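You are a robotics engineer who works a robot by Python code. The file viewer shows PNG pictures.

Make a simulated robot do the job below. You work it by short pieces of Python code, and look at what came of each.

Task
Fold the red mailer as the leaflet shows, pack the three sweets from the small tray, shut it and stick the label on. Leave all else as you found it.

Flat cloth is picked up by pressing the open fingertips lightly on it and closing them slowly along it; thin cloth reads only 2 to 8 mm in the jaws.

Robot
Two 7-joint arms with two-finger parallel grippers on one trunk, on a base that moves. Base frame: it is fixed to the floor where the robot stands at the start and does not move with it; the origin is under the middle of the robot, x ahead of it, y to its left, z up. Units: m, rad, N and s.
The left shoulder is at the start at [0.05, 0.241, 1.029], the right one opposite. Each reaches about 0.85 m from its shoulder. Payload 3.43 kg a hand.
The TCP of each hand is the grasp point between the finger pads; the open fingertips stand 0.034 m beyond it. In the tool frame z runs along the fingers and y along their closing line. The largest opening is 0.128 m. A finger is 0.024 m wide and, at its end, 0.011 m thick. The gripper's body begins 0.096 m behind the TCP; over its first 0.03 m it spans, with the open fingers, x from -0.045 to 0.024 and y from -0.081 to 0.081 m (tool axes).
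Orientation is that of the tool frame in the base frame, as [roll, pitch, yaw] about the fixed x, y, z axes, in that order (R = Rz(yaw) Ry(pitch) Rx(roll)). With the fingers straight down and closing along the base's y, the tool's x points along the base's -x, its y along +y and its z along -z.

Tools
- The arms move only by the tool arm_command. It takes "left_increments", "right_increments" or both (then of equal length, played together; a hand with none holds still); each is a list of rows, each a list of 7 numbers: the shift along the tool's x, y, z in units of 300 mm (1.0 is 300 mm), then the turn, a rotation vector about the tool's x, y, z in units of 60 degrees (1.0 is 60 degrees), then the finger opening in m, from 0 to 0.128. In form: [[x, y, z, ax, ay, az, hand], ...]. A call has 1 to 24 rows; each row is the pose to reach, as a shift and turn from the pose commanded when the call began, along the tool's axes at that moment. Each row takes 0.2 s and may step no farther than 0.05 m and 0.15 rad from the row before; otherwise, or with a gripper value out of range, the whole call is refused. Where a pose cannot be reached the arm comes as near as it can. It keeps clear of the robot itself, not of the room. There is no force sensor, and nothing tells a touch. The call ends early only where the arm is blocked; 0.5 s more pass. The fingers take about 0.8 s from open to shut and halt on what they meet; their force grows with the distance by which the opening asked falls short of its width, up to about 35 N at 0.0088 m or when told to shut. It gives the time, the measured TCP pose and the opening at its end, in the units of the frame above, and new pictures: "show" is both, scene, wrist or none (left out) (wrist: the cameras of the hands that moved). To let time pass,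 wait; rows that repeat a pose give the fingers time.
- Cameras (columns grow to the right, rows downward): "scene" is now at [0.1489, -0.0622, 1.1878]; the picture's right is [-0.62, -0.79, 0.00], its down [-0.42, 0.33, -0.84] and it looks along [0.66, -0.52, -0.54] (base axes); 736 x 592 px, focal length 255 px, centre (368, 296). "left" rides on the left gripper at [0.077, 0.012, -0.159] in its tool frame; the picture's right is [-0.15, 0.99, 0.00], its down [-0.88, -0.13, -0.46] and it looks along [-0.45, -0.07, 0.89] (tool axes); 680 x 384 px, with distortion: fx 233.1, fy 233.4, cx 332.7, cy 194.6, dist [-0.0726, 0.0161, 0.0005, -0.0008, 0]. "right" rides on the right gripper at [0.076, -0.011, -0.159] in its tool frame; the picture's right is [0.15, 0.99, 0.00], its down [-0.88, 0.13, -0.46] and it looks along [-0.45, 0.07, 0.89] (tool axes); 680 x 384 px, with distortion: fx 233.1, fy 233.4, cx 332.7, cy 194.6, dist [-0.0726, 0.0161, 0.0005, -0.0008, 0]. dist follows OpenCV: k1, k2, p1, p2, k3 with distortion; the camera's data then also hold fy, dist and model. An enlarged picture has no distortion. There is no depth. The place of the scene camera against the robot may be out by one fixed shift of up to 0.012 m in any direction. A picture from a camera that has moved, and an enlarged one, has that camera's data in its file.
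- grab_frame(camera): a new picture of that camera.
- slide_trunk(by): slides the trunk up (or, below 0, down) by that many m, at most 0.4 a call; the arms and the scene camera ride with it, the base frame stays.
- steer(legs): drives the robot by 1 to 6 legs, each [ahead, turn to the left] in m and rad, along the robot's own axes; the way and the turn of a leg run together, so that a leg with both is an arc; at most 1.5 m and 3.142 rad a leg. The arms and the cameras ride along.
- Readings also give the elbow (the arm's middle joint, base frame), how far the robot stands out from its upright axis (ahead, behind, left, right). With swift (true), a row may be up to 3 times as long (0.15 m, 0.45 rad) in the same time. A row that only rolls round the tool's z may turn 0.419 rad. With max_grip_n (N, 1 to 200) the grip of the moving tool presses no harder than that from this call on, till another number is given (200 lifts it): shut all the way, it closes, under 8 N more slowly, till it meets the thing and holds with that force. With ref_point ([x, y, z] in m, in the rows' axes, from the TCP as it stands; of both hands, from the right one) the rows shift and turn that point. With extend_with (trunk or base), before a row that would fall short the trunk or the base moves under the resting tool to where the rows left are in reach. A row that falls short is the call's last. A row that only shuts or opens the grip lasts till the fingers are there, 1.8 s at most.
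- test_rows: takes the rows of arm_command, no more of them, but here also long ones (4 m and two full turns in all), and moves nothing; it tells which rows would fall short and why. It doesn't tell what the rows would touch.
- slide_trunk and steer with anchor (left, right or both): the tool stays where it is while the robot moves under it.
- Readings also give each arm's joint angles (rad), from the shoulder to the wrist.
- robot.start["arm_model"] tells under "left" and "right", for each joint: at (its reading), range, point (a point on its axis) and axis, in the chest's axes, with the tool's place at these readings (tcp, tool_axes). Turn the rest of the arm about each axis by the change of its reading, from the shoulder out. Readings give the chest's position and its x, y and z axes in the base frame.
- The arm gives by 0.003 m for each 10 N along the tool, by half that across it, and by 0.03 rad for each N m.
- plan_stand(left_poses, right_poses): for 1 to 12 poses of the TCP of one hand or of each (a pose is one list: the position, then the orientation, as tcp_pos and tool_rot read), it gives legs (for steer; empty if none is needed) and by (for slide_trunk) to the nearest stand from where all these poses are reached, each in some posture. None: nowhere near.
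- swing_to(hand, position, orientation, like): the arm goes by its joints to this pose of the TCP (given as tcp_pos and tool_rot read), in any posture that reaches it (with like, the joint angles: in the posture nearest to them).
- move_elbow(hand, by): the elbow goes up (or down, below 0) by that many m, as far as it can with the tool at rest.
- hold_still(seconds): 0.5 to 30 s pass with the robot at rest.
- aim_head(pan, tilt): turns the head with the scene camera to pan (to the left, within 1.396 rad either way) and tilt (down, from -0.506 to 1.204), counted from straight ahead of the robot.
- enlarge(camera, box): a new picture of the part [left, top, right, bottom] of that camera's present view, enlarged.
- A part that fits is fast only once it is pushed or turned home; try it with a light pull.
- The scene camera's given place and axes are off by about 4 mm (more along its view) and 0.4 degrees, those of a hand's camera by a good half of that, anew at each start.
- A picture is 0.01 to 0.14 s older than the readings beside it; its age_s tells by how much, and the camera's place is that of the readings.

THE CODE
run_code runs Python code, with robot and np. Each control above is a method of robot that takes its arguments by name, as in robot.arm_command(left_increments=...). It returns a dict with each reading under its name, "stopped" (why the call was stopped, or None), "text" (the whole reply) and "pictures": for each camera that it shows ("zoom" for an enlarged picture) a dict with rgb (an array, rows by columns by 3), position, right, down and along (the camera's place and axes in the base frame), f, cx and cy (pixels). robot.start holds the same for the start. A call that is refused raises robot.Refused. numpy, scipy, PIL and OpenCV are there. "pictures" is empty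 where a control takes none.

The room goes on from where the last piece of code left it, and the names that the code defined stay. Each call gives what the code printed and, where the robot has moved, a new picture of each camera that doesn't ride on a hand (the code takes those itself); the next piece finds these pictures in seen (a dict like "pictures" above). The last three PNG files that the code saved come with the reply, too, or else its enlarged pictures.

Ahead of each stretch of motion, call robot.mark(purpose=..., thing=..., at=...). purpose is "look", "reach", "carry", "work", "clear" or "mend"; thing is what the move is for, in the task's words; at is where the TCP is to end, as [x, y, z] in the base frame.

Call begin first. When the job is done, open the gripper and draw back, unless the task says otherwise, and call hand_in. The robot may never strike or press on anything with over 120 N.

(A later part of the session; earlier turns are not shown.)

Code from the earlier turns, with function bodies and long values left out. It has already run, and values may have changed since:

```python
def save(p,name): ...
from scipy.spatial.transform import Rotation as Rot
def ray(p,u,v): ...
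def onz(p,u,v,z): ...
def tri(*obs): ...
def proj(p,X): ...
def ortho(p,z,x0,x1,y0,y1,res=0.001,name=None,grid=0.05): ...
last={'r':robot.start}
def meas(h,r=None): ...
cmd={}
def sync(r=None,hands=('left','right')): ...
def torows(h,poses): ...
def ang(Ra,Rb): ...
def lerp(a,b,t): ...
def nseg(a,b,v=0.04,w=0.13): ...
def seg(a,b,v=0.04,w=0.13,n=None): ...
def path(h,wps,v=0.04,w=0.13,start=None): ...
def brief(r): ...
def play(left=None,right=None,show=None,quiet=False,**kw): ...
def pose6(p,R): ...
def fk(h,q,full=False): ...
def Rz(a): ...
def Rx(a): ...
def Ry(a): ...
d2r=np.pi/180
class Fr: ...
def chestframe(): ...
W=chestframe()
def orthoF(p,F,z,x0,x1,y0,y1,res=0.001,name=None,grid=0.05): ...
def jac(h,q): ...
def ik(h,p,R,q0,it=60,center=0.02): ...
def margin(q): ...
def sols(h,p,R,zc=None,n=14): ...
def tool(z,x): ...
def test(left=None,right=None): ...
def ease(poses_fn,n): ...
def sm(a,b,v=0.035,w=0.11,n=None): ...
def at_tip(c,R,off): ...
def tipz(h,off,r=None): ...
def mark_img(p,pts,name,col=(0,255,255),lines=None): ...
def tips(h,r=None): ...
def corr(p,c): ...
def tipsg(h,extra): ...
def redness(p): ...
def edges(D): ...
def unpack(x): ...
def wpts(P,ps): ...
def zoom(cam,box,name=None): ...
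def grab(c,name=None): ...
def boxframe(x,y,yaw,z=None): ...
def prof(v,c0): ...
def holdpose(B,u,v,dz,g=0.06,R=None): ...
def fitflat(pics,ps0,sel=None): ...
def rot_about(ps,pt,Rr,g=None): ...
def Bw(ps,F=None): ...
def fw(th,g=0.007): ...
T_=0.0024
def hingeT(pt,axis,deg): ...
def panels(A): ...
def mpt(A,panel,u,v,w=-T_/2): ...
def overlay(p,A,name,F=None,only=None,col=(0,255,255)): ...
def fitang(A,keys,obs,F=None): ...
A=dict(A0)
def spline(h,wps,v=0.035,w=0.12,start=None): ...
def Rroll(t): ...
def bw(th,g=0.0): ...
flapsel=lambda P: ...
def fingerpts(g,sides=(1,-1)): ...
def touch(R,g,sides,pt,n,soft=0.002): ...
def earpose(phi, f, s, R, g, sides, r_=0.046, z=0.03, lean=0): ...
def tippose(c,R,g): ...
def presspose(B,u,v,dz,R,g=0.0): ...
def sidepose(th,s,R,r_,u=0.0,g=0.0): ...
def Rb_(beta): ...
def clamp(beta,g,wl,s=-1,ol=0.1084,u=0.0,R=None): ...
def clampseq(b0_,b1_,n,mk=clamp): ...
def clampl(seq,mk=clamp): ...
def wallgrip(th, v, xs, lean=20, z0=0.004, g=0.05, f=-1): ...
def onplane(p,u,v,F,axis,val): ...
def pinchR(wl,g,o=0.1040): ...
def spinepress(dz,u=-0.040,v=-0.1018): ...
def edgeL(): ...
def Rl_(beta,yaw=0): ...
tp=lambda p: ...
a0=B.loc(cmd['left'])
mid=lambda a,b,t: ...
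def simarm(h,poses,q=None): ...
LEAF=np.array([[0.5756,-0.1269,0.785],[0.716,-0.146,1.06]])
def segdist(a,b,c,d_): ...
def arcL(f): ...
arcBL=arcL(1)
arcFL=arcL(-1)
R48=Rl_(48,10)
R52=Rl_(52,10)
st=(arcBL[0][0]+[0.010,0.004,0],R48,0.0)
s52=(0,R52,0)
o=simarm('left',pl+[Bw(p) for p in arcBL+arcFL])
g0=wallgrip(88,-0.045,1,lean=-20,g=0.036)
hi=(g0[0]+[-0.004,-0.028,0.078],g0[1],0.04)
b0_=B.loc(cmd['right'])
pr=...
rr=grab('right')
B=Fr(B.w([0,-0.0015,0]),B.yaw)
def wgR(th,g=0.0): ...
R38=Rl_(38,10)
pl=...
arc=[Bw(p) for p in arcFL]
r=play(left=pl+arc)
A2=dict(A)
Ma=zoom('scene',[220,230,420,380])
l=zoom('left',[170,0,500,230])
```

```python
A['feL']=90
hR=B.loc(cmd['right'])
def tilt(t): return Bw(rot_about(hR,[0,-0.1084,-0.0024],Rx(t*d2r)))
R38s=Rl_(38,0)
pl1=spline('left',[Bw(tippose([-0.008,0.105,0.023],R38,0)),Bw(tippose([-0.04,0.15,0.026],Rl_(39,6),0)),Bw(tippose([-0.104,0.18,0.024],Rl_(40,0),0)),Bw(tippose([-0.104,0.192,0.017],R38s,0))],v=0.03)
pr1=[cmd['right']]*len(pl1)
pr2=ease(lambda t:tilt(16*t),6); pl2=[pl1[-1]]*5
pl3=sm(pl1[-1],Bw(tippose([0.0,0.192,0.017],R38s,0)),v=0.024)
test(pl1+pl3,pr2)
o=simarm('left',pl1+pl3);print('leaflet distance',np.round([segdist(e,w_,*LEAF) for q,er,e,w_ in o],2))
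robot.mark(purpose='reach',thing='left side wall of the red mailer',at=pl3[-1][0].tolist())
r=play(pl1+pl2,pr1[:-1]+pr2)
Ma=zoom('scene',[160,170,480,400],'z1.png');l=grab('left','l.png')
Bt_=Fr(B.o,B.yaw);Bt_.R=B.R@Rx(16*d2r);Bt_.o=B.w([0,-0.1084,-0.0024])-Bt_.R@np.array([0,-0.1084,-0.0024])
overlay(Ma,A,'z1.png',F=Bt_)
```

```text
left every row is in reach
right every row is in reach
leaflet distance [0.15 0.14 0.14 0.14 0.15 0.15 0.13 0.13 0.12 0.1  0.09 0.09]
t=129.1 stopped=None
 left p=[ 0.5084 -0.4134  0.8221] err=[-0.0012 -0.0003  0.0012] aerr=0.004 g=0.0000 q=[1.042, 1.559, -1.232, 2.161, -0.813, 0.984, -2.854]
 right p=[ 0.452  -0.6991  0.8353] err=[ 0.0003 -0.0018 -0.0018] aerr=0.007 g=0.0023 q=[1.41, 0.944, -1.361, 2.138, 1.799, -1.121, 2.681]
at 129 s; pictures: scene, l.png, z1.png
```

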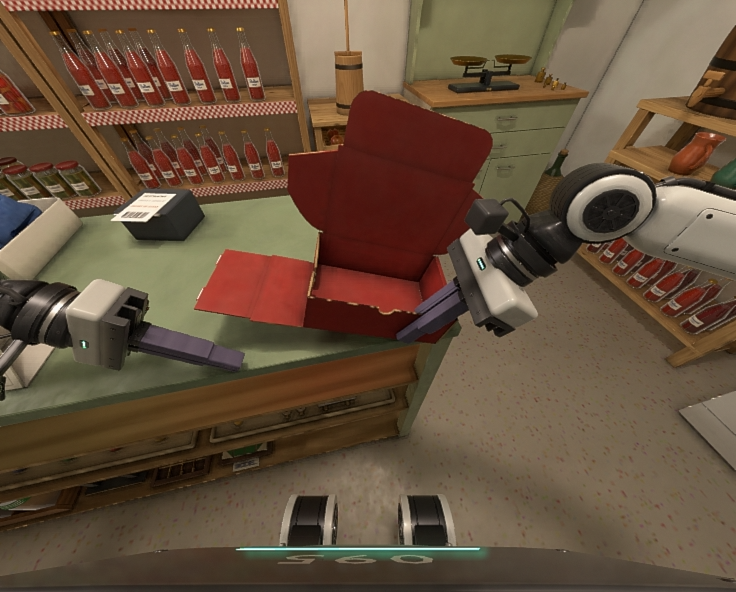

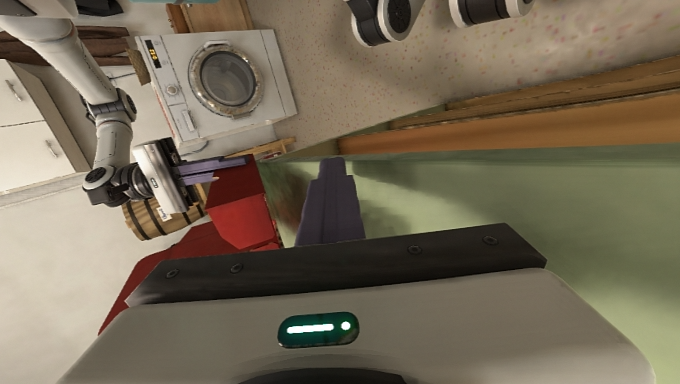

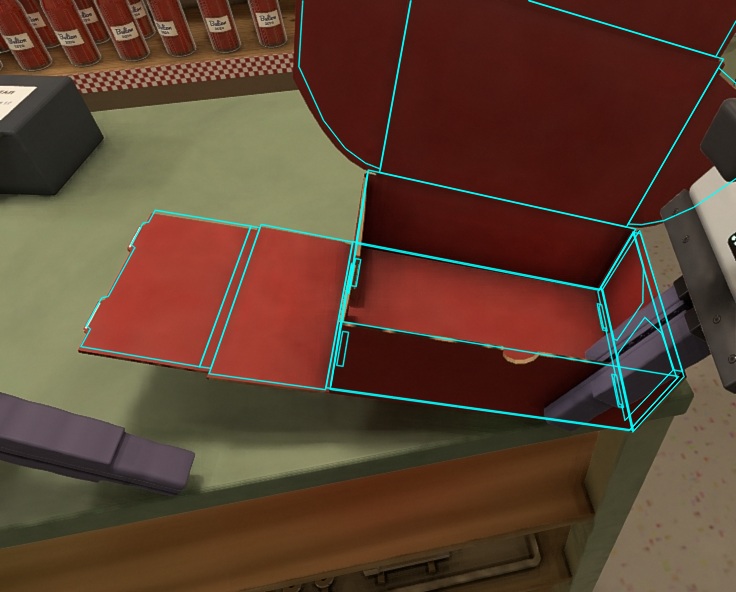

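```python
def clampL(beta,psi,d_,ol=0.109):
    ou=0.1072-d_*np.sin(psi*d2r);wu=0.068+d_*np.cos(psi*d2r);g=(ol-ou)/np.sin(beta*d2r);wl=wu-g*np.cos(beta*d2r)
    return clamp(beta,g,wl,s=1,ol=ol,R=Rl_(beta)),g,wl
CLL=[(25,38,0.046),(31,47,0.046),(37,57,0.0455),(43,67,0.045),(49,77,0.045),(55,87,0.045),(61,97,0.045),(67,108,0.045),(72,118,0.0455),(77,128,0.046),(81,138,0.048),(84,147,0.050),(87,155,0.052),(89,162,0.055),(90,168,0.057),(90,172,0.059)]
for c in CLL: print(c,np.round(clampL(*c)[1:],4))
under=[Bw(tippose([-0.07,0.190,0.017],R38s,0)),Bw(tippose([-0.04,0.185,0.017],R38s,0)),Bw(tippose([-0.02,0.178,0.018],R38s,0))]
s50=sidepose(50,1,Rl_(36),0.056,u=0.0)
lower=sm(under[-1],Bw(s50),n=6)
raiseL=[Bw(sidepose(t,1,Rl_(np.interp(t,[50,86],[36,27])),np.interp(t,[50,86],[0.056,0.047]))) for t in(58,66,74,81,86)]
def upperat(o,w,beta,g):
    R=Rl_(beta);sy=1 if R[2,1]>0 else -1
    return Bw((np.array([0,o,w])-R@np.array([0,sy*g/2,0.034]),R,g))
e_=B.loc(raiseL[-1]);print(tp(e_))
openL=[(raiseL[-1][0],raiseL[-1][1],0.03)]+[(lambda p,g:(p[0],p[1],g))(upperat(o,w,25,g),gc) for o,w,g,gc in((0.1165,0.062,0.02,0.055),(0.117,0.082,0.04,0.07),(0.112,0.100,0.06,0.07),(0.102,0.108,0.07,0.07),(0.090,0.107,0.07,0.07))]
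def lead(ps_): return [(p[0],p[1],ps_[min(i+1,len(ps_)-1)][2]) for i,p in enumerate(ps_)]
rollL=lead([Bw(clampL(*c)[0]) for c in CLL])
allp=under+lower+raiseL+openL+rollL
o=simarm('left',allp);print('leaflet distance',np.round([segdist(e,w_,*LEAF) for q,er,e,w_ in o],2));print(np.array([q for q,*_ in o])[::3].round(2))
test(allp)
```

```text
(25, 38, 0.046) [0.0713 0.0397]
(31, 47, 0.046) [0.0688 0.0404]
(37, 57, 0.0455) [0.0664 0.0398]
(43, 67, 0.045) [0.0634 0.0392]
(49, 77, 0.045) [0.0605 0.0384]
(55, 87, 0.045) [0.0571 0.0376]
(61, 97, 0.045) [0.0531 0.0368]
(67, 108, 0.045) [0.0484 0.0352]
(72, 118, 0.0455) [0.0441 0.033 ]
(77, 128, 0.046) [0.039  0.0309]
(81, 138, 0.048) [0.0343 0.027 ]
(84, 147, 0.05) [0.0292 0.023 ]
(87, 155, 0.052) [0.0238 0.0196]
(89, 162, 0.055) [0.0188 0.0154]
(90, 168, 0.057) [0.0137 0.0122]
(90, 172, 0.059) [0.01   0.0096]
[-0.      0.1143  0.039 ]
leaflet distance [0.12 0.11 0.1  0.1  0.11 0.11 0.11 0.11 0.11 0.11 0.11 0.11 0.11 0.11 0.11 0.1  0.1  0.11 0.11 0.11 0.12 0.12 0.12 0.12 0.12 0.12 0.12 0.13 0.13 0.14 0.15
 0.16 0.17 0.17 0.17 0.17]
[[ 1.    1.44 -1.14  2.04 -0.85  1.04 -2.82]
 [ 0.87  1.22 -0.91  1.87 -0.98  1.16 -2.71]
 [ 0.86  1.14 -0.86  1.84 -1.03  1.18 -2.65]
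 [ 0.87  1.1  -0.85  1.83 -1.01  1.16 -2.65]
 [ 0.76  1.05 -0.76  1.82 -0.99  1.13 -2.68]
 [ 0.66  1.01 -0.62  1.81 -0.99  1.18 -2.68]
 [ 0.71  1.   -0.6   1.83 -1.    1.2  -2.61]
 [ 0.82  0.95 -0.69  1.88 -1.14  1.2  -2.45]
 [ 1.08  0.85 -0.85  1.9  -1.37  1.39 -2.17]
 [ 1.28  0.69 -1.01  1.87 -1.52  1.62 -1.98]
 [ 1.5   0.59 -1.29  1.81 -1.52  1.67 -1.89]
 [ 1.61  0.52 -1.48  1.78 -1.51  1.66 -1.86]]
left every row is in reach
at 129 s; pictures: scene
```

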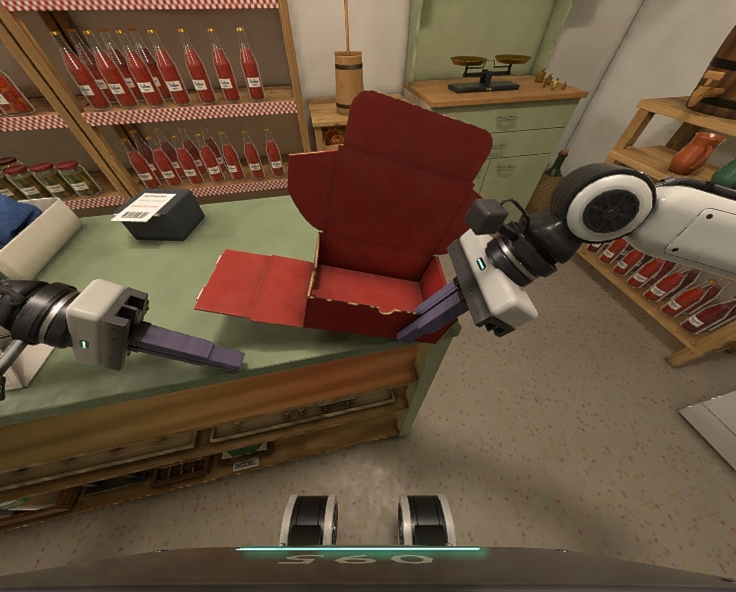

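```python
pr=[cmd['right']]*len(under)+ease(lambda t:tilt(16*(1-t)),6)
robot.mark(purpose='work',thing='left side wall of the red mailer',at=raiseL[-1][0].tolist())
r=play(under+lower+raiseL,pr)
A['sideL']=86
Ma=zoom('scene',[220,200,420,380]); overlay(Ma,A,'z1.png');rr=zoom('right',[280,0,560,160]);overlay(rr,A,'r.png')
```

```text
t=132.3 stopped=None
 left p=[ 0.5845 -0.5179  0.8376] err=[-0.0004 -0.0015  0.0002] aerr=0.006 g=0.0000 q=[1.087, 1.145, -1.215, 1.826, -0.77, 0.967, -2.827]
 right p=[ 0.4555 -0.6856  0.8251] err=[-0.0006 -0.0016  0.001 ] aerr=0.012 g=0.0023 q=[1.534, 0.721, -1.45, 2.094, 1.669, -1.326, 2.925]
at 132 s; pictures: scene, z1.png, r.png
```

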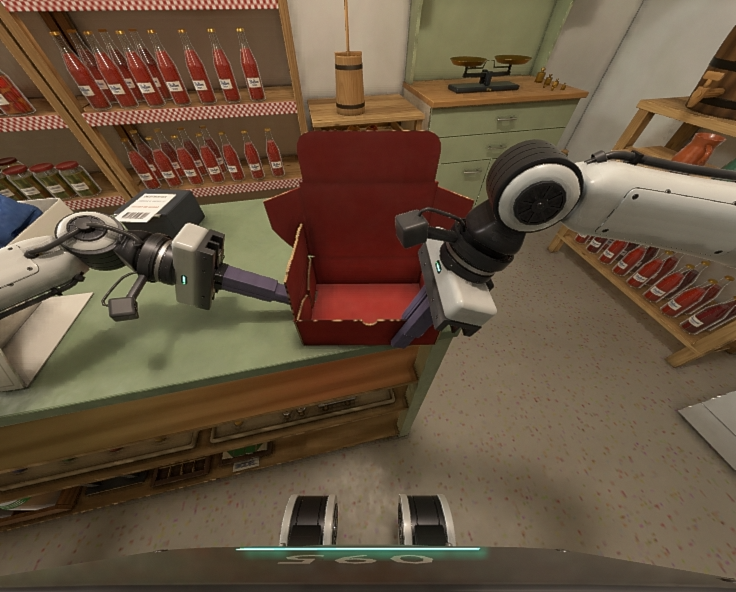

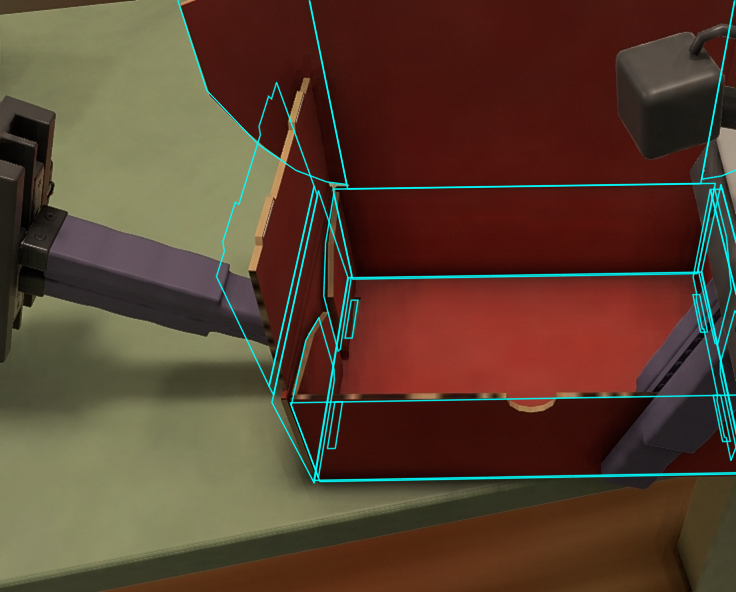

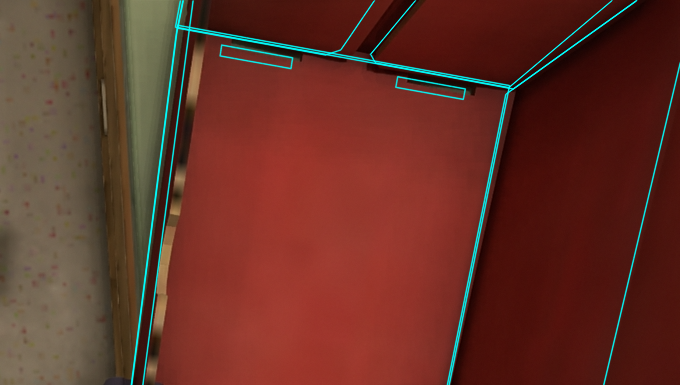

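```python
B=Fr(B.w([0,0.002,0]),B.yaw)
openL=[(cmd['left'][0],cmd['left'][1],0.03)]+[(lambda p,g:(p[0],p[1],g))(upperat(o,w,25,g),gc) for o,w,g,gc in((0.1165,0.062,0.02,0.055),(0.117,0.082,0.04,0.07),(0.112,0.100,0.06,0.07),(0.102,0.108,0.07,0.07),(0.090,0.107,0.07,0.07))]
rollL=[Bw(clampL(*c)[0]) for c in CLL]
robot.mark(purpose='work',thing='left inner wall of the red mailer',at=rollL[-1][0].tolist())
r=play(left=openL+lead(rollL[:9]),max_grip_n=18)
Ma=zoom('scene',[270,260,370,360],'z1.png');l=zoom('left',[200,60,480,260],'l.png');rr=zoom('right',[280,0,560,160],'r.png')
```

```text
t=136.2 stopped=None
 left p=[ 0.5698 -0.5607  0.8583] err=[-0.0012 -0.0026  0.0031] aerr=0.005 g=0.0445 q=[1.653, 0.724, -1.478, 1.861, -1.346, 1.4, -1.977]
 right p=[ 0.4553 -0.6843  0.8222] err=[-0.0008 -0.0003 -0.0019] aerr=0.020 g=0.0024 q=[1.564, 0.705, -1.477, 2.086, 1.684, -1.33, 2.925]
at 136 s; pictures: scene, z1.png, l.png, r.png
```

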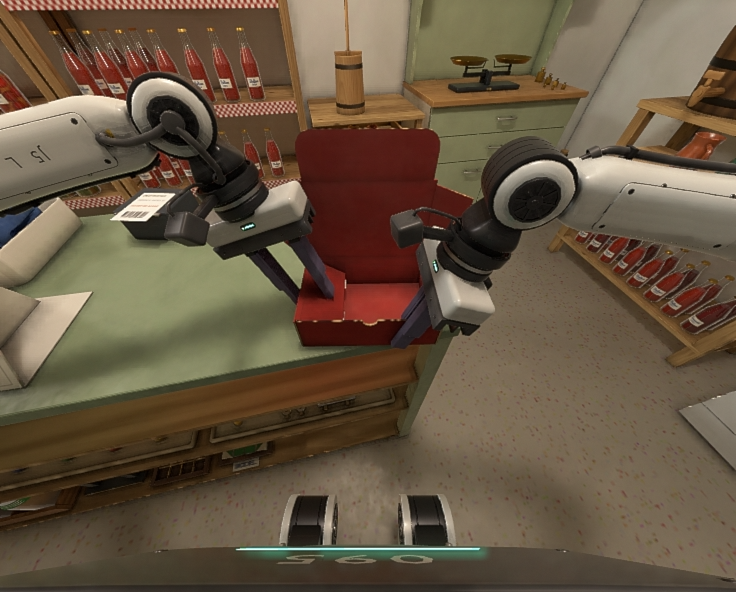

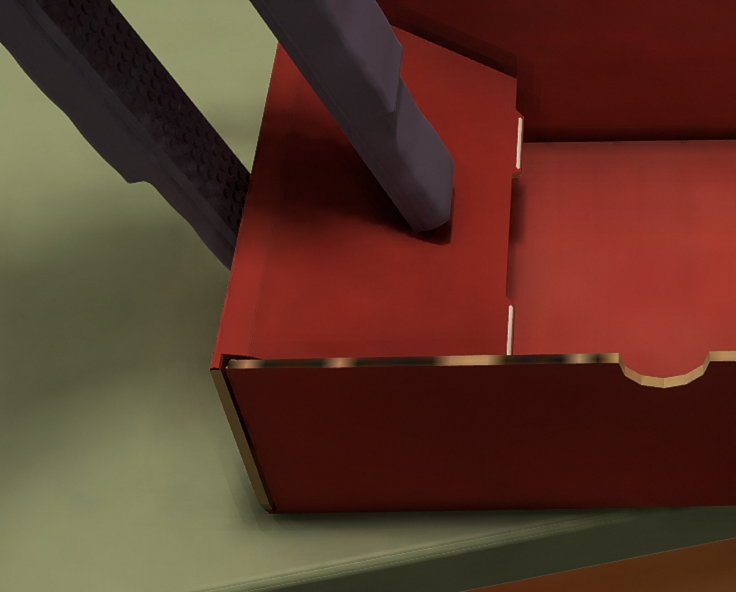

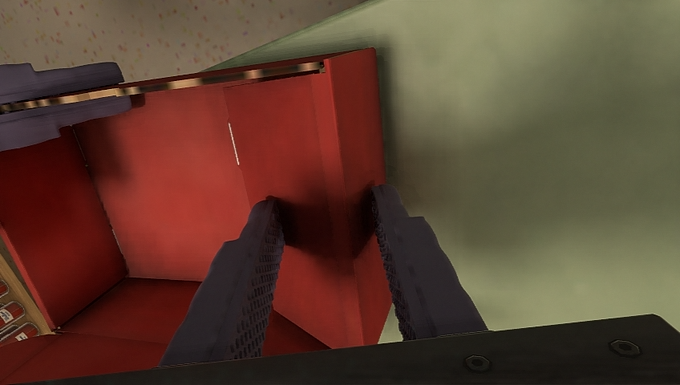

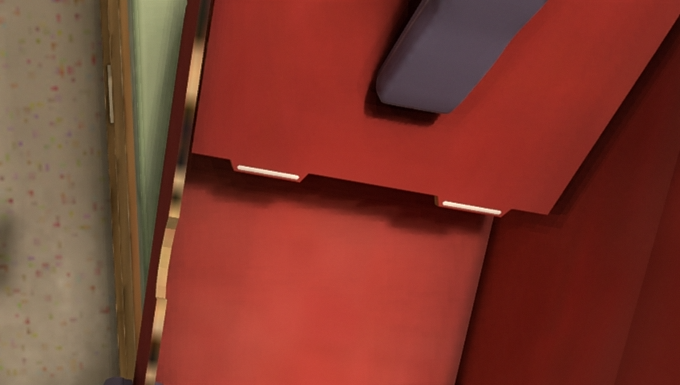

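```python
CL2=[(77,128,0.0455),(81,138,0.0445),(84,147,0.044),(87,155,0.044),(89,162,0.045),(90,167,0.047),(90,171,0.050),(90,172,0.053)]
pl=lead([Bw(clampL(*c)[0]) for c in CL2]);pl[-2]=(pl[-2][0],pl[-2][1],0.004);pl[-1]=(pl[-1][0],pl[-1][1],0.004);pl+=[pl[-1]]*2
r=play(left=pl,max_grip_n=20);print(B.l(tips('left'))[::2])
Ma=zoom('scene',[280,280,350,350],'z1.png');rr=zoom('right',[340,0,510,70],'r.png')
```

```text
t=138.2 stopped=None
 left p=[ 0.5712 -0.558   0.8448] err=[-0.0016 -0.0055  0.0123] aerr=0.027 g=0.0215 q=[1.728, 0.534, -1.578, 1.778, -1.419, 1.588, -1.874]
 right p=[ 0.4553 -0.6835  0.8217] err=[-0.0008  0.0005 -0.0024] aerr=0.010 g=0.0023 q=[1.559, 0.707, -1.475, 2.084, 1.682, -1.321, 2.915]
[[0.0123 0.087  0.0281]
 [0.0123 0.1085 0.0276]]
at 138 s; pictures: scene, z1.png, r.png
```

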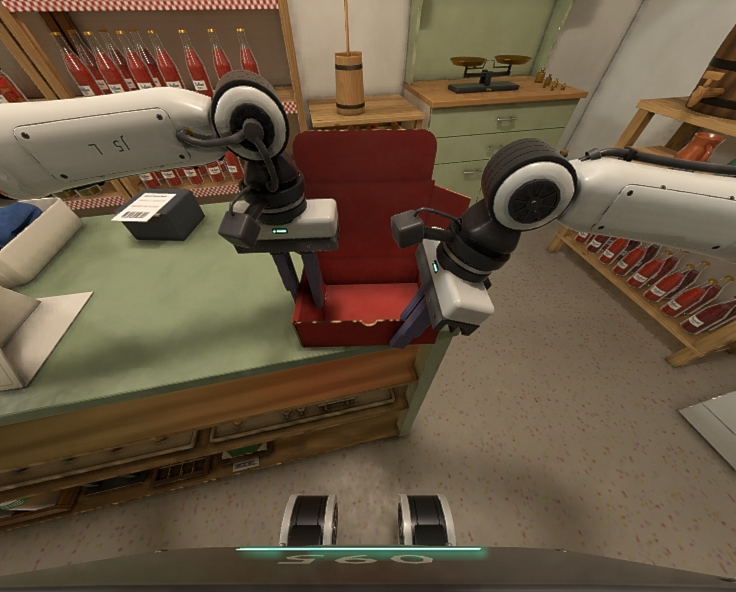

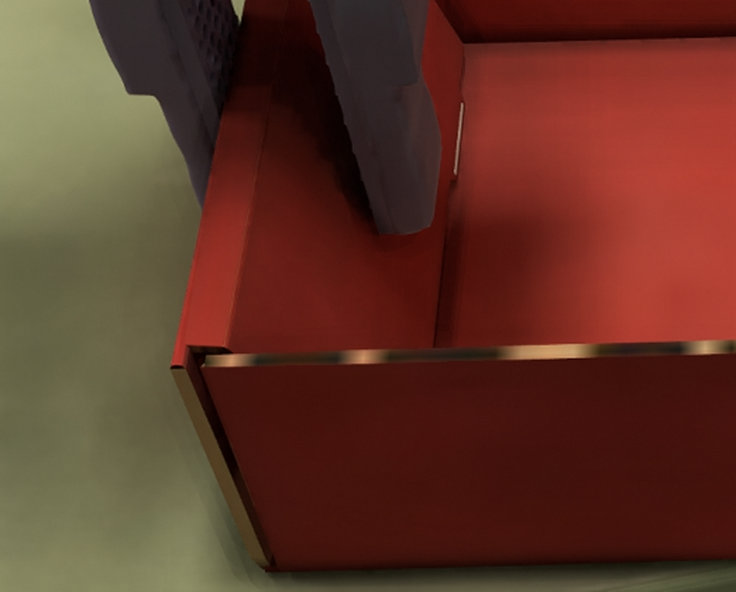

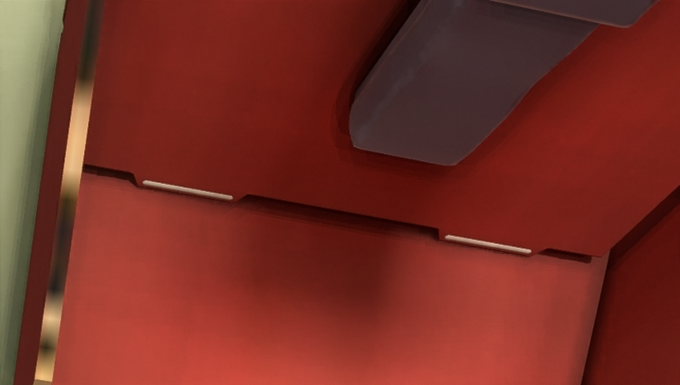

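```python
print('back crease',onplane(Ma,466,43,B,2,0),onplane(Ma,700,38,B,2,0))
print('corner bottom',onplane(Ma,272,571,B,2,-0.0024))
for uv,u in(((462,103),0.047),((457,174),0.026)): print('bead',onplane(Ma,*uv,B,0,u))
print('tri',B.l(tri((Ma,462,103),(rr,529,250))[0]),B.l(tri((Ma,457,174),(rr,447,238))[0]))
for uv,u in(((188,347),-0.066),((226,347),-0.066),((171,366),-0.070),((184,366),-0.070)): print('top',onplane(Ma,*uv,B,0,u))
Z=zoom('scene',[285,305,315,335],'z1.png');Z2=zoom('left',[300,70,380,130],'z2.png')
```

```text
back crease [0.0647 0.079  0.    ] [0.0651 0.0244 0.    ]
corner bottom [-0.0725  0.1045 -0.0024]
bead [ 0.047   0.0785 -0.0013]
bead [ 0.026   0.0778 -0.0015]
tri [0.0444 0.0787 0.0041] [0.025  0.0785 0.0025]
top [-0.066   0.1072  0.0625]
top [-0.066   0.1008  0.0623]
top [-0.07    0.1094  0.0627]
top [-0.07    0.1072  0.0626]
at 138 s; pictures: z1.png, z2.png
```

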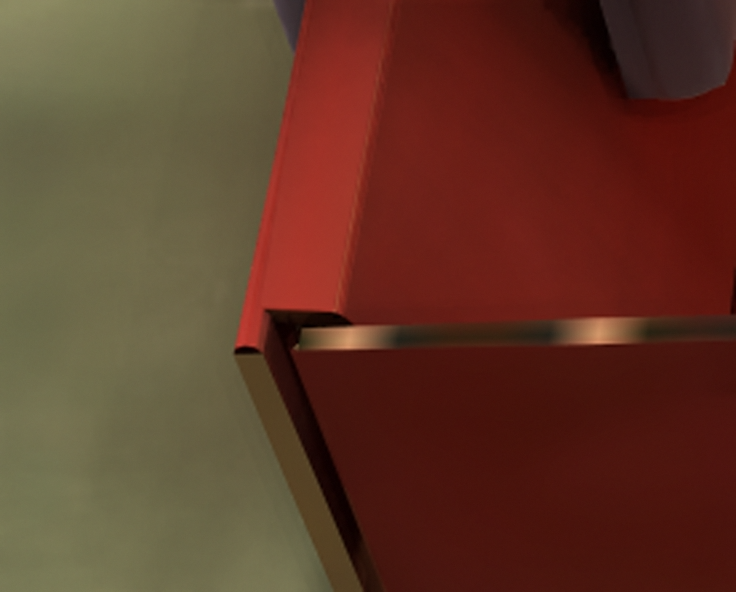

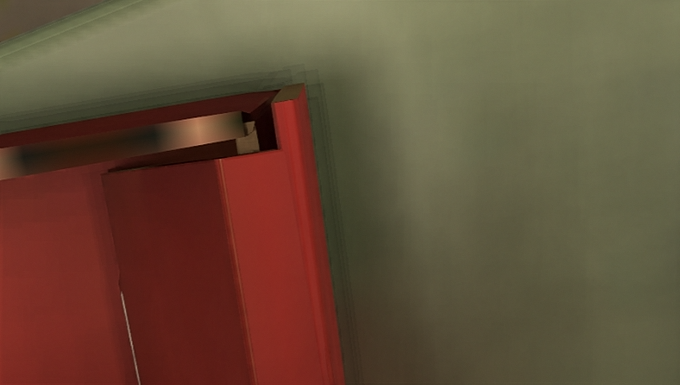

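```python
def pinchL(wl,g,o): return Bw(tippose([0,o,wl],Rl_(90),g))
c=cmd['left'];rel=pinchL(0.0285,0.004,0.0985)
robot.mark(purpose='work',thing='left inner wall of the red mailer',at=pinchL(0.028,0,0.104)[0].tolist())
r=play(seg(c,rel,n=3),[wgR(90,0.0),wgR(90,0.007),wgR(90,0.007)],quiet=True)
print(B.l(tips('left'))[::2],r['left_gripper_width'])
r=play(left=[pinchL(0.0285,0.0,o) for o in(0.099,0.1,0.101,0.102,0.103,0.1035)],max_grip_n=200);print(B.l(tips('left'))[::2])
Ma=zoom('scene',[280,280,350,350],'z1.png');rr=zoom('right',[340,0,510,70],'r.png')
```

```text
[[0.0121 0.0854 0.0288]
 [0.0122 0.1064 0.0286]] 0.021
t=141.3 stopped=None
 left p=[ 0.5709 -0.5541  0.8467] err=[-0.0016 -0.0007  0.0012] aerr=0.020 g=0.0185 q=[1.731, 0.538, -1.573, 1.778, -1.414, 1.602, -1.874]
 right p=[ 0.4579 -0.6833  0.8237] err=[ 0.0011 -0.0012 -0.0004] aerr=0.006 g=0.0067 q=[1.559, 0.709, -1.471, 2.089, 1.681, -1.318, 2.925]
[[0.0106 0.0924 0.0299]
 [0.0107 0.1109 0.0295]]
at 141 s; pictures: scene, z1.png, r.png
```

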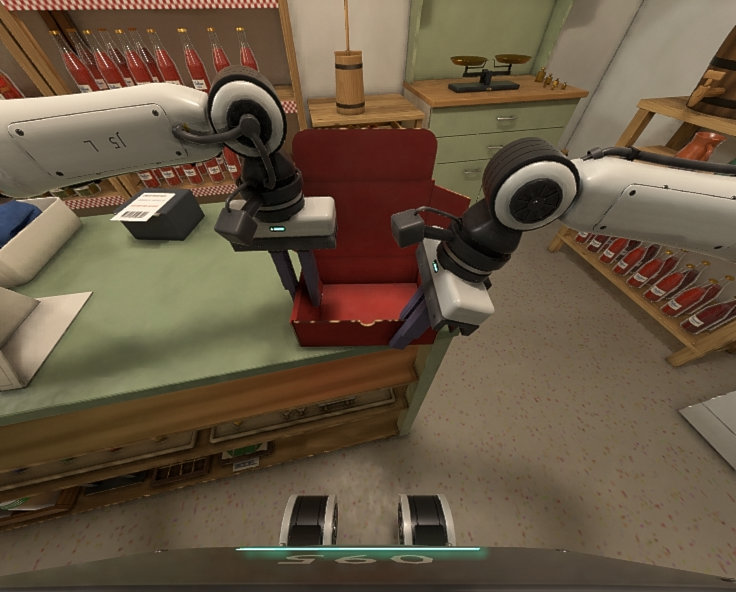

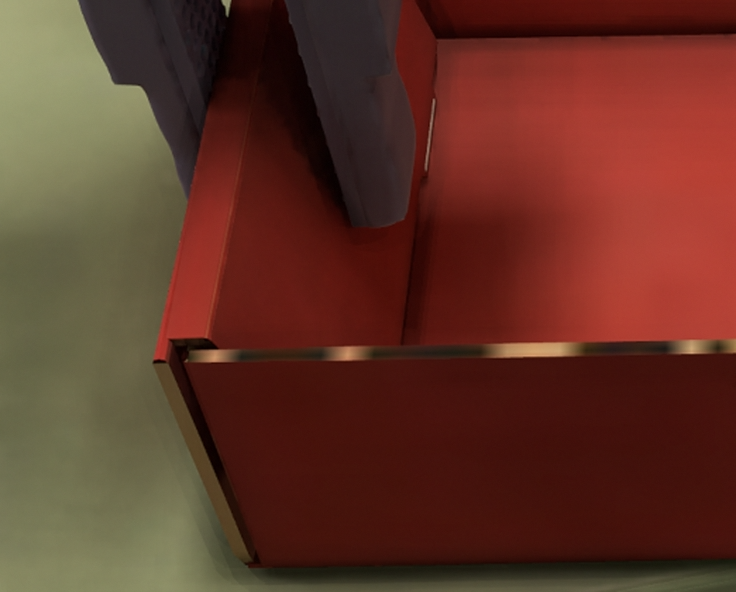

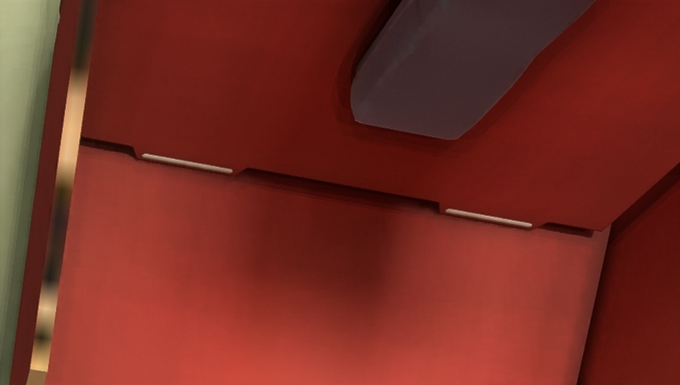

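```python
B=Fr(B.w([0,0.0025,0]),B.yaw)
def wgR(th,g=0.0): return Bw(wallgrip(th,-0.046,1,lean=-20,g=g,z0=0.005))
def tiltL(delta,L_,g,gc=None):
    R=Rl_(90+delta);sy=1 if R[1,1]>0 else -1
    return Bw((np.array([0,0.1084,0.0675])-R@np.array([0,sy*g/2,0.034-L_]),R,g if gc is None else gc))
pl=[tiltL(0,0.039,0.0185,0.0185),tiltL(0,0.039,0.019,0.038),tiltL(1,0.040,0.027,0.038),tiltL(3,0.044,0.036,0.038),tiltL(5,0.051,0.038),tiltL(6,0.057,0.038),tiltL(6,0.055,0.038),tiltL(6,0.054,0.038)]
test(pl)
robot.mark(purpose='mend',thing='left inner wall of the red mailer',at=tiltL(2,0.054,0.011)[0].tolist())
r=play(pl,[wgR(90,0.0)]*len(pl));print(B.l(tips('left'))[::2])
Ma=zoom('scene',[280,280,350,350],'z1.png');rr=zoom('right',[340,0,510,90],'r.png')
```

```text
left every row is in reach
t=143.2 stopped=None
 left p=[ 0.5696 -0.5628  0.8294] err=[ 0.     -0.0005  0.0008] aerr=0.002 g=0.0379 q=[1.731, 0.424, -1.63, 1.721, -1.452, 1.656, -1.829]
 right p=[ 0.4559 -0.6829  0.8237] err=[-0.0009 -0.0008 -0.0004] aerr=0.004 g=0.0025 q=[1.555, 0.716, -1.468, 2.093, 1.682, -1.312, 2.92]
[[0.0121 0.0758 0.0106]
 [0.0122 0.1135 0.0145]]
at 143 s; pictures: scene, z1.png, r.png
```

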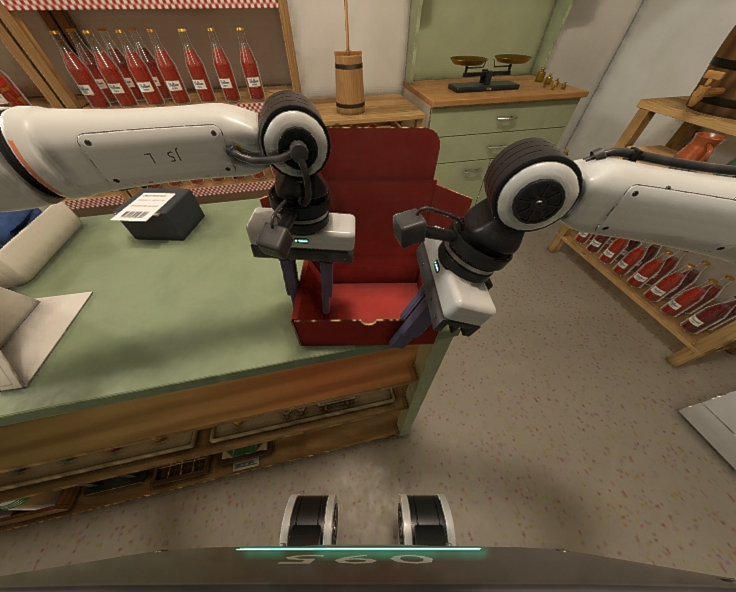

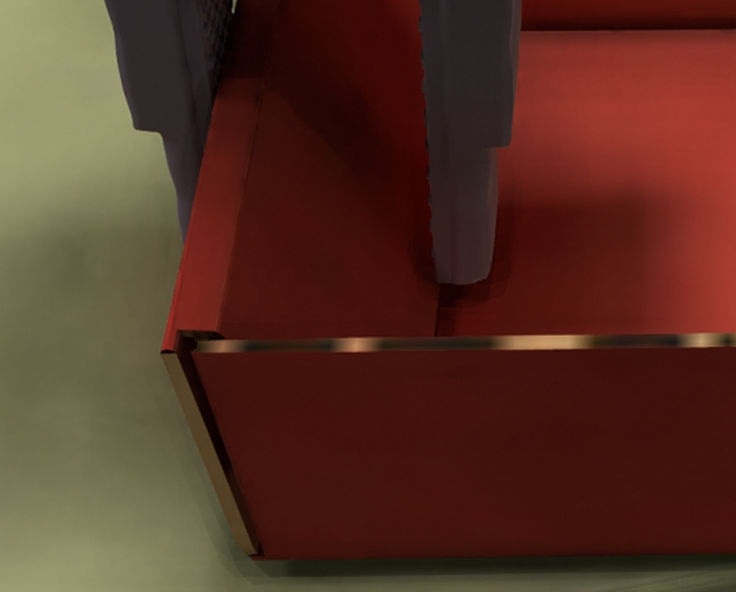

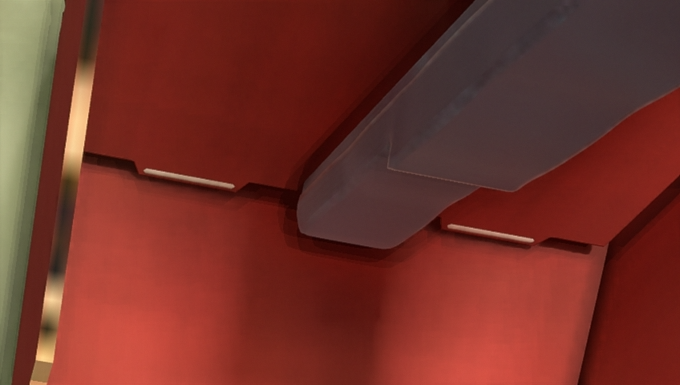

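```python
st=[(6,0.036),(6,0.033),(5.5,0.030),(5,0.026),(4.5,0.022),(4,0.018),(3,0.015),(2,0.012),(1.5,0.011),(1.5,0.011)]
gc=[0.031,0.026,0.021,0.016,0.011,0.007,0.004,0.002,0.002,0.002]
pl=[tiltL(d_,0.0555,g,c_) for (d_,g),c_ in zip(st,gc)]
robot.mark(purpose='work',thing='left inner wall of the red mailer',at=pl[-1][0].tolist())
r=play(left=pl);print(B.l(tips('left'))[::2])
Ma=zoom('scene',[280,280,350,350],'z1.png');rr=zoom('right',[340,0,510,90],'r.png')
```

```text
t=145.3 stopped=None
 left p=[ 0.5725 -0.5532  0.8306] err=[-0.0008 -0.0021  0.0017] aerr=0.005 g=0.0084 q=[1.724, 0.52, -1.62, 1.778, -1.442, 1.59, -1.862]
 right p=[ 0.4557 -0.6826  0.8235] err=[-0.0011 -0.0005 -0.0006] aerr=0.003 g=0.0025 q=[1.555, 0.712, -1.473, 2.091, 1.677, -1.314, 2.922]
[[0.0119 0.0977 0.0135]
 [0.0119 0.1061 0.0137]]
at 145 s; pictures: scene, z1.png, r.png
```

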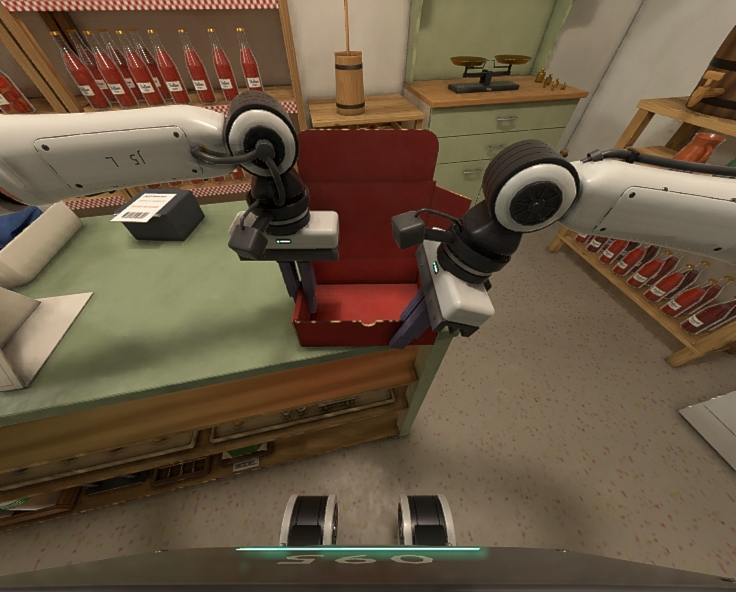

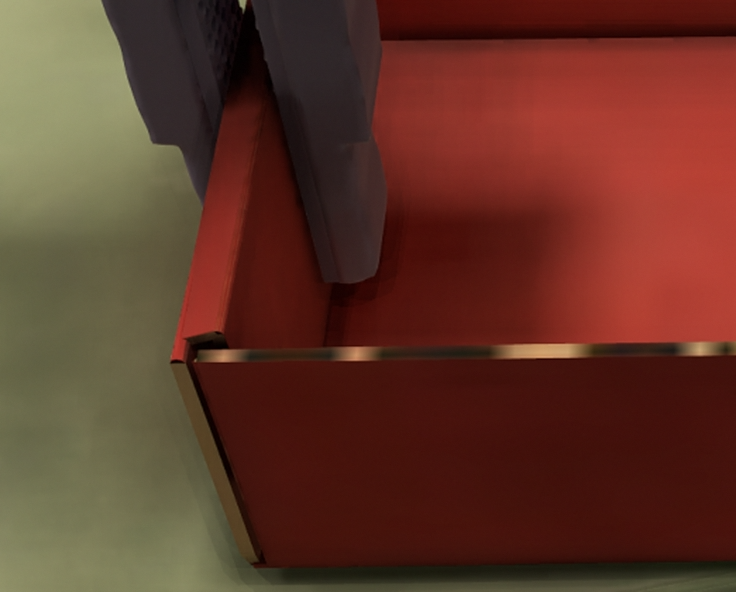

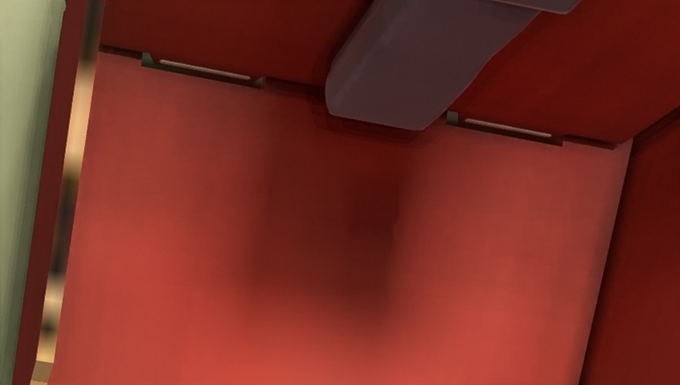

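```python
pl=[pinchL(0.011,0.002,0.103),pinchL(0.008,0.0053,0.103),pinchL(0.007,0.0053,0.103),pinchL(0.007,0.0086,0.103),pinchL(0.007,0.0086,0.103),pinchL(0.008,0.012,0.103),pinchL(0.009,0.012,0.103)]
r=play(left=pl);print(B.l(tips('left'))[::2])
Ma=zoom('scene',[280,280,350,350],'z1.png');rr=zoom('right',[340,0,510,90],'r.png')
```

```text
t=147.6 stopped=None
 left p=[ 0.571  -0.5524  0.8263] err=[-0.0022 -0.0009  0.0003] aerr=0.003 g=0.0121 q=[1.71, 0.536, -1.616, 1.791, -1.447, 1.569, -1.868]
 right p=[ 0.4563 -0.6832  0.8234] err=[-0.0005 -0.0011 -0.0007] aerr=0.004 g=0.0025 q=[1.555, 0.714, -1.473, 2.091, 1.677, -1.314, 2.922]
[[0.0102 0.0953 0.0093]
 [0.0102 0.1074 0.0093]]
at 148 s; pictures: scene, z1.png, r.png
```

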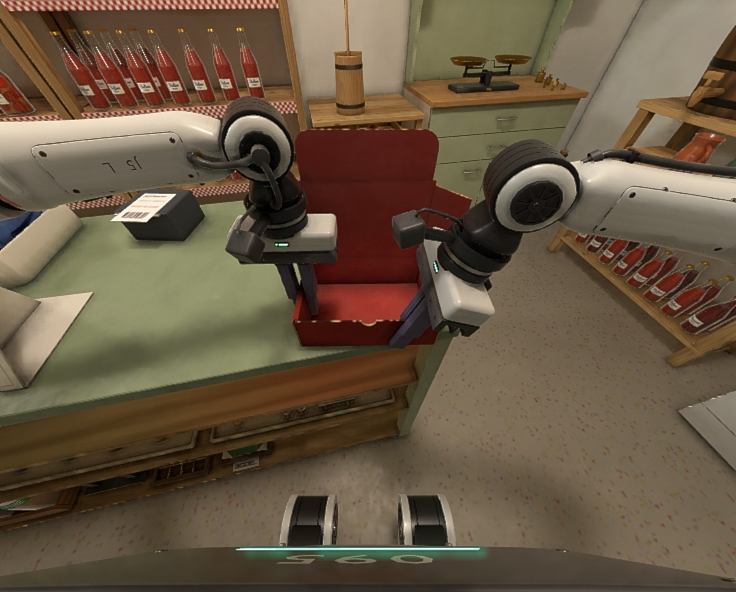

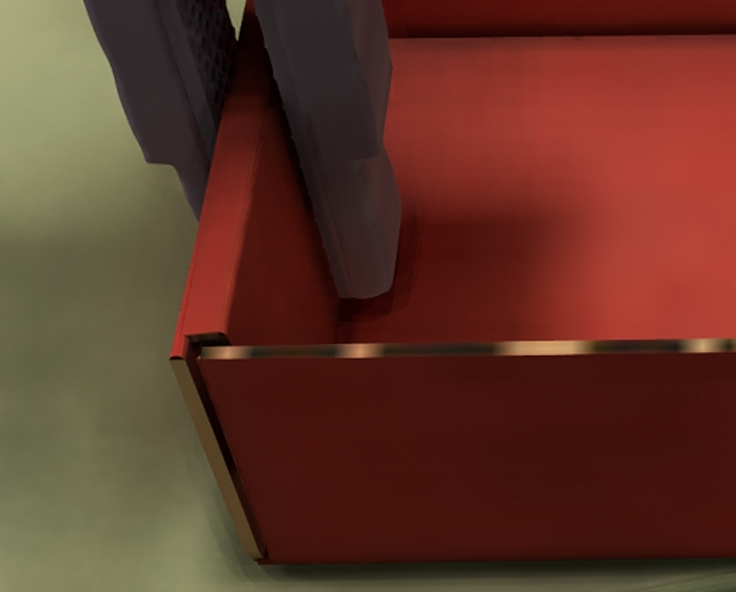

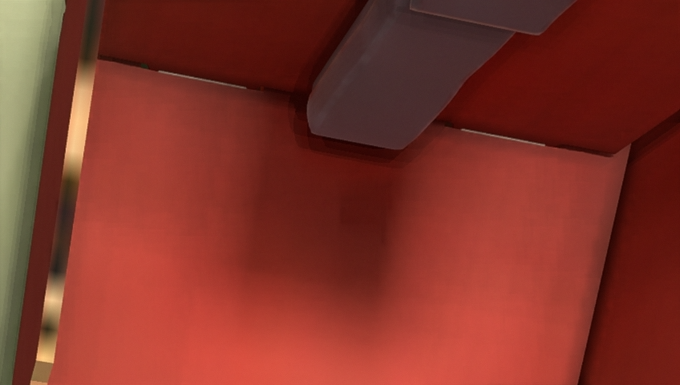

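```python
A.update(sideL=90,spL=88,inL=90,beL=90,feL=90,front=90)
B=Fr(B.w([0,-0.0015,0]),B.yaw)
B2=boxframe(0.455,0.11,B.yaw-W.yaw)
hR=B.loc(cmd['right'])
def wingpose(phi,s,g,lean=12,r_=0.043,a_=0.086,AA=None):
    AA=dict(AA or A);n='L' if s>0 else 'R';AA['wing'+n]=phi;T,_=panels(AA);M=T['wing'+n]
    al=M[:3,0];e=M[:3,1]*s;tip=(M@np.array([0.138+a_,s*(0.0965+r_),-T_/2,1]))[:3]
    R=tool(-al*np.cos(lean*d2r)-e*np.sin(lean*d2r),-e);return tippose(tip,R,g)
w0=wingpose(0,1,0.03);hi=(w0[0]-w0[1][:,2]*0.055,w0[1],0.03)
a0=B.loc(cmd['left'])
upL=[Bw((a0[0],a0[1],0.03)),Bw((a0[0]+[0,0,0.012],a0[1],0.03)),Bw((a0[0]+[0,0,0.04],a0[1],0.03)),Bw((a0[0]+[-0.005,0.004,0.075],a0[1],0.03))]
pl=spline('left',[B.pose(a0[0]+[-0.012,0.05,0.12],mid(a0,hi,0.2),0.03),B2.pose(hi[0]+[-0.05,0.0,0.0],mid(a0,hi,0.85),0.03),B2.pose(*hi)],v=0.04,w=0.14,start=upL[-1])
lift=lambda F,dz:F.pose(hR[0]+[0,0,dz],hR[1],0.0)
pr=[cmd['right']]*7+spline('right',[lift(B,0.006),lift(B2,0.006),lift(B2,0.0)],v=0.02)
print(len(upL+pl),len(pr))
test(upL+pl+[B2.pose(*wingpose(t,1,0.0)) for t in(0,30,60,90,120,146)],pr)
```

```text
17 14
left left hand would fall short: row 22, 23 (row 22: joint 6, 7 at its end (1 is at the shoulder); short by 0.008 m and 1.763 rad; another posture of the arm reaches the last pose; with extend_with the robot looks for a place from which the rows are in reach)
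right every row is in reach
at 148 s; pictures: scene
```

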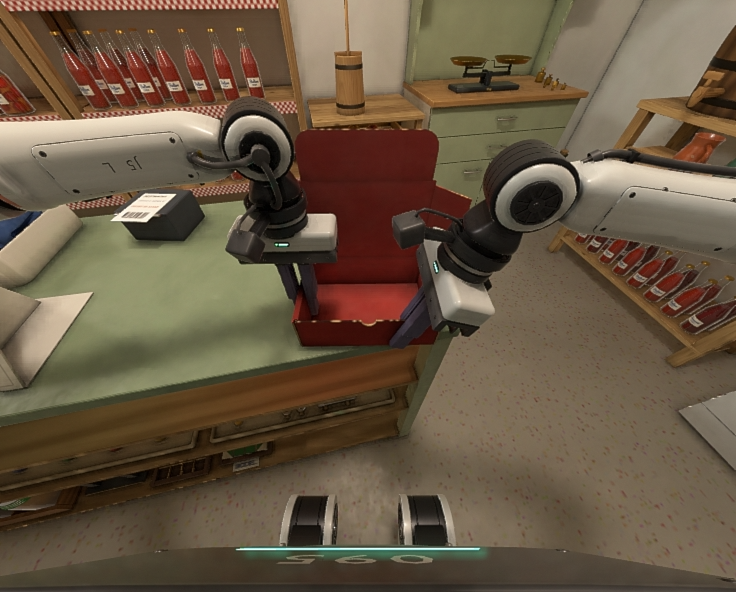

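```python
def torows(h,poses):
    p0,R0,_=cmd[h];out=[];prev=np.zeros(3)
    for p,R,g in poses:
        rv=Rot.from_matrix(R0.T@R).as_rotvec();n=np.linalg.norm(rv)
        if n>1e-6:
            alt=rv-2*np.pi*rv/n
            if np.linalg.norm(alt-prev)<np.linalg.norm(rv-prev): rv=alt
        prev=rv;out.append([*(R0.T@(p-p0)/0.3).tolist(),*(rv/(np.pi/3)).tolist(),float(np.clip(g,0,0.128))])
    return out
foldW=[B2.pose(*wingpose(t,1,0.0)) for t in range(0,147,18)]
test(upL+pl+foldW)
def simarm(h,poses,q=None,dz=0):
    F=chestframe();zc=last['r']['chest position'][2]+dz;q=np.array(last['r'][h+'_joint angles']) if q is None else q;out=[]
    for ps_ in poses:
        p,R,_=F.loc(ps_);q,e=ik(h,p-[0,0,zc],R,q,it=25);pts=fk(h,q,True)[2]+[0,0,zc];out.append((q,e,F.w(pts[3]),F.w(pts[5])))
    return out
for dz in(0,0.1):
    o=simarm('left',upL+pl+foldW,dz=dz);print(dz,np.round([e for q,e,*_ in o],3).max());print(np.array([q for q,*_ in o])[[16,17,20,22,25]].round(2))
```

```text
left every row is in reach
0 0.0
[[ 2.33  0.58 -2.22  1.07 -0.75  1.68 -1.19]
 [ 2.27  0.64 -2.22  1.23 -0.8   1.54 -1.13]
 [ 2.44  0.75 -2.22  1.64 -0.97  1.38  0.08]
 [ 2.47  0.63 -2.22  1.71 -1.02  1.36  0.85]
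 [ 2.39  0.35 -2.22  1.46 -0.96  1.5   1.78]]
0.1 0.0
[[ 1.94  0.78 -1.74  1.3  -1.15  1.65 -1.01]
 [ 1.85  0.8  -1.77  1.38 -1.19  1.53 -0.98]
 [ 1.99  0.91 -1.87  1.78 -1.33  1.38  0.23]
 [ 2.05  0.78 -1.92  1.85 -1.4   1.39  1.04]
 [ 2.05  0.48 -1.98  1.6  -1.31  1.5   1.98]]
at 148 s; pictures: scene
```

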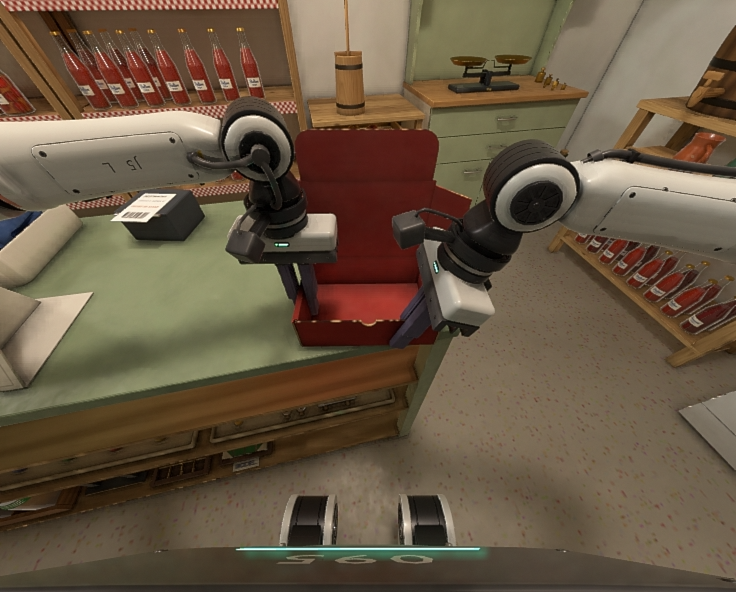

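```python
robot.mark(purpose='clear',thing='left inner wall of the red mailer',at=upL[-1][0].tolist())
r=play(left=upL)
Ma=zoom('scene',[270,260,400,360],'z1.png');rr=zoom('right',[340,0,510,90],'r.png');l=zoom('left',[150,60,400,260],'l.png')
```

```text
t=149.3 stopped=None
 left p=[ 0.5696 -0.5462  0.9033] err=[-0.0001 -0.0001  0.0023] aerr=0.003 g=0.0298 q=[1.827, 0.536, -1.518, 1.752, -1.319, 1.707, -1.88]
 right p=[ 0.4564 -0.6832  0.8235] err=[-0.0004 -0.0011 -0.0006] aerr=0.006 g=0.0025 q=[1.555, 0.714, -1.471, 2.091, 1.677, -1.312, 2.922]
at 149 s; pictures: scene, z1.png, r.png, l.png
```

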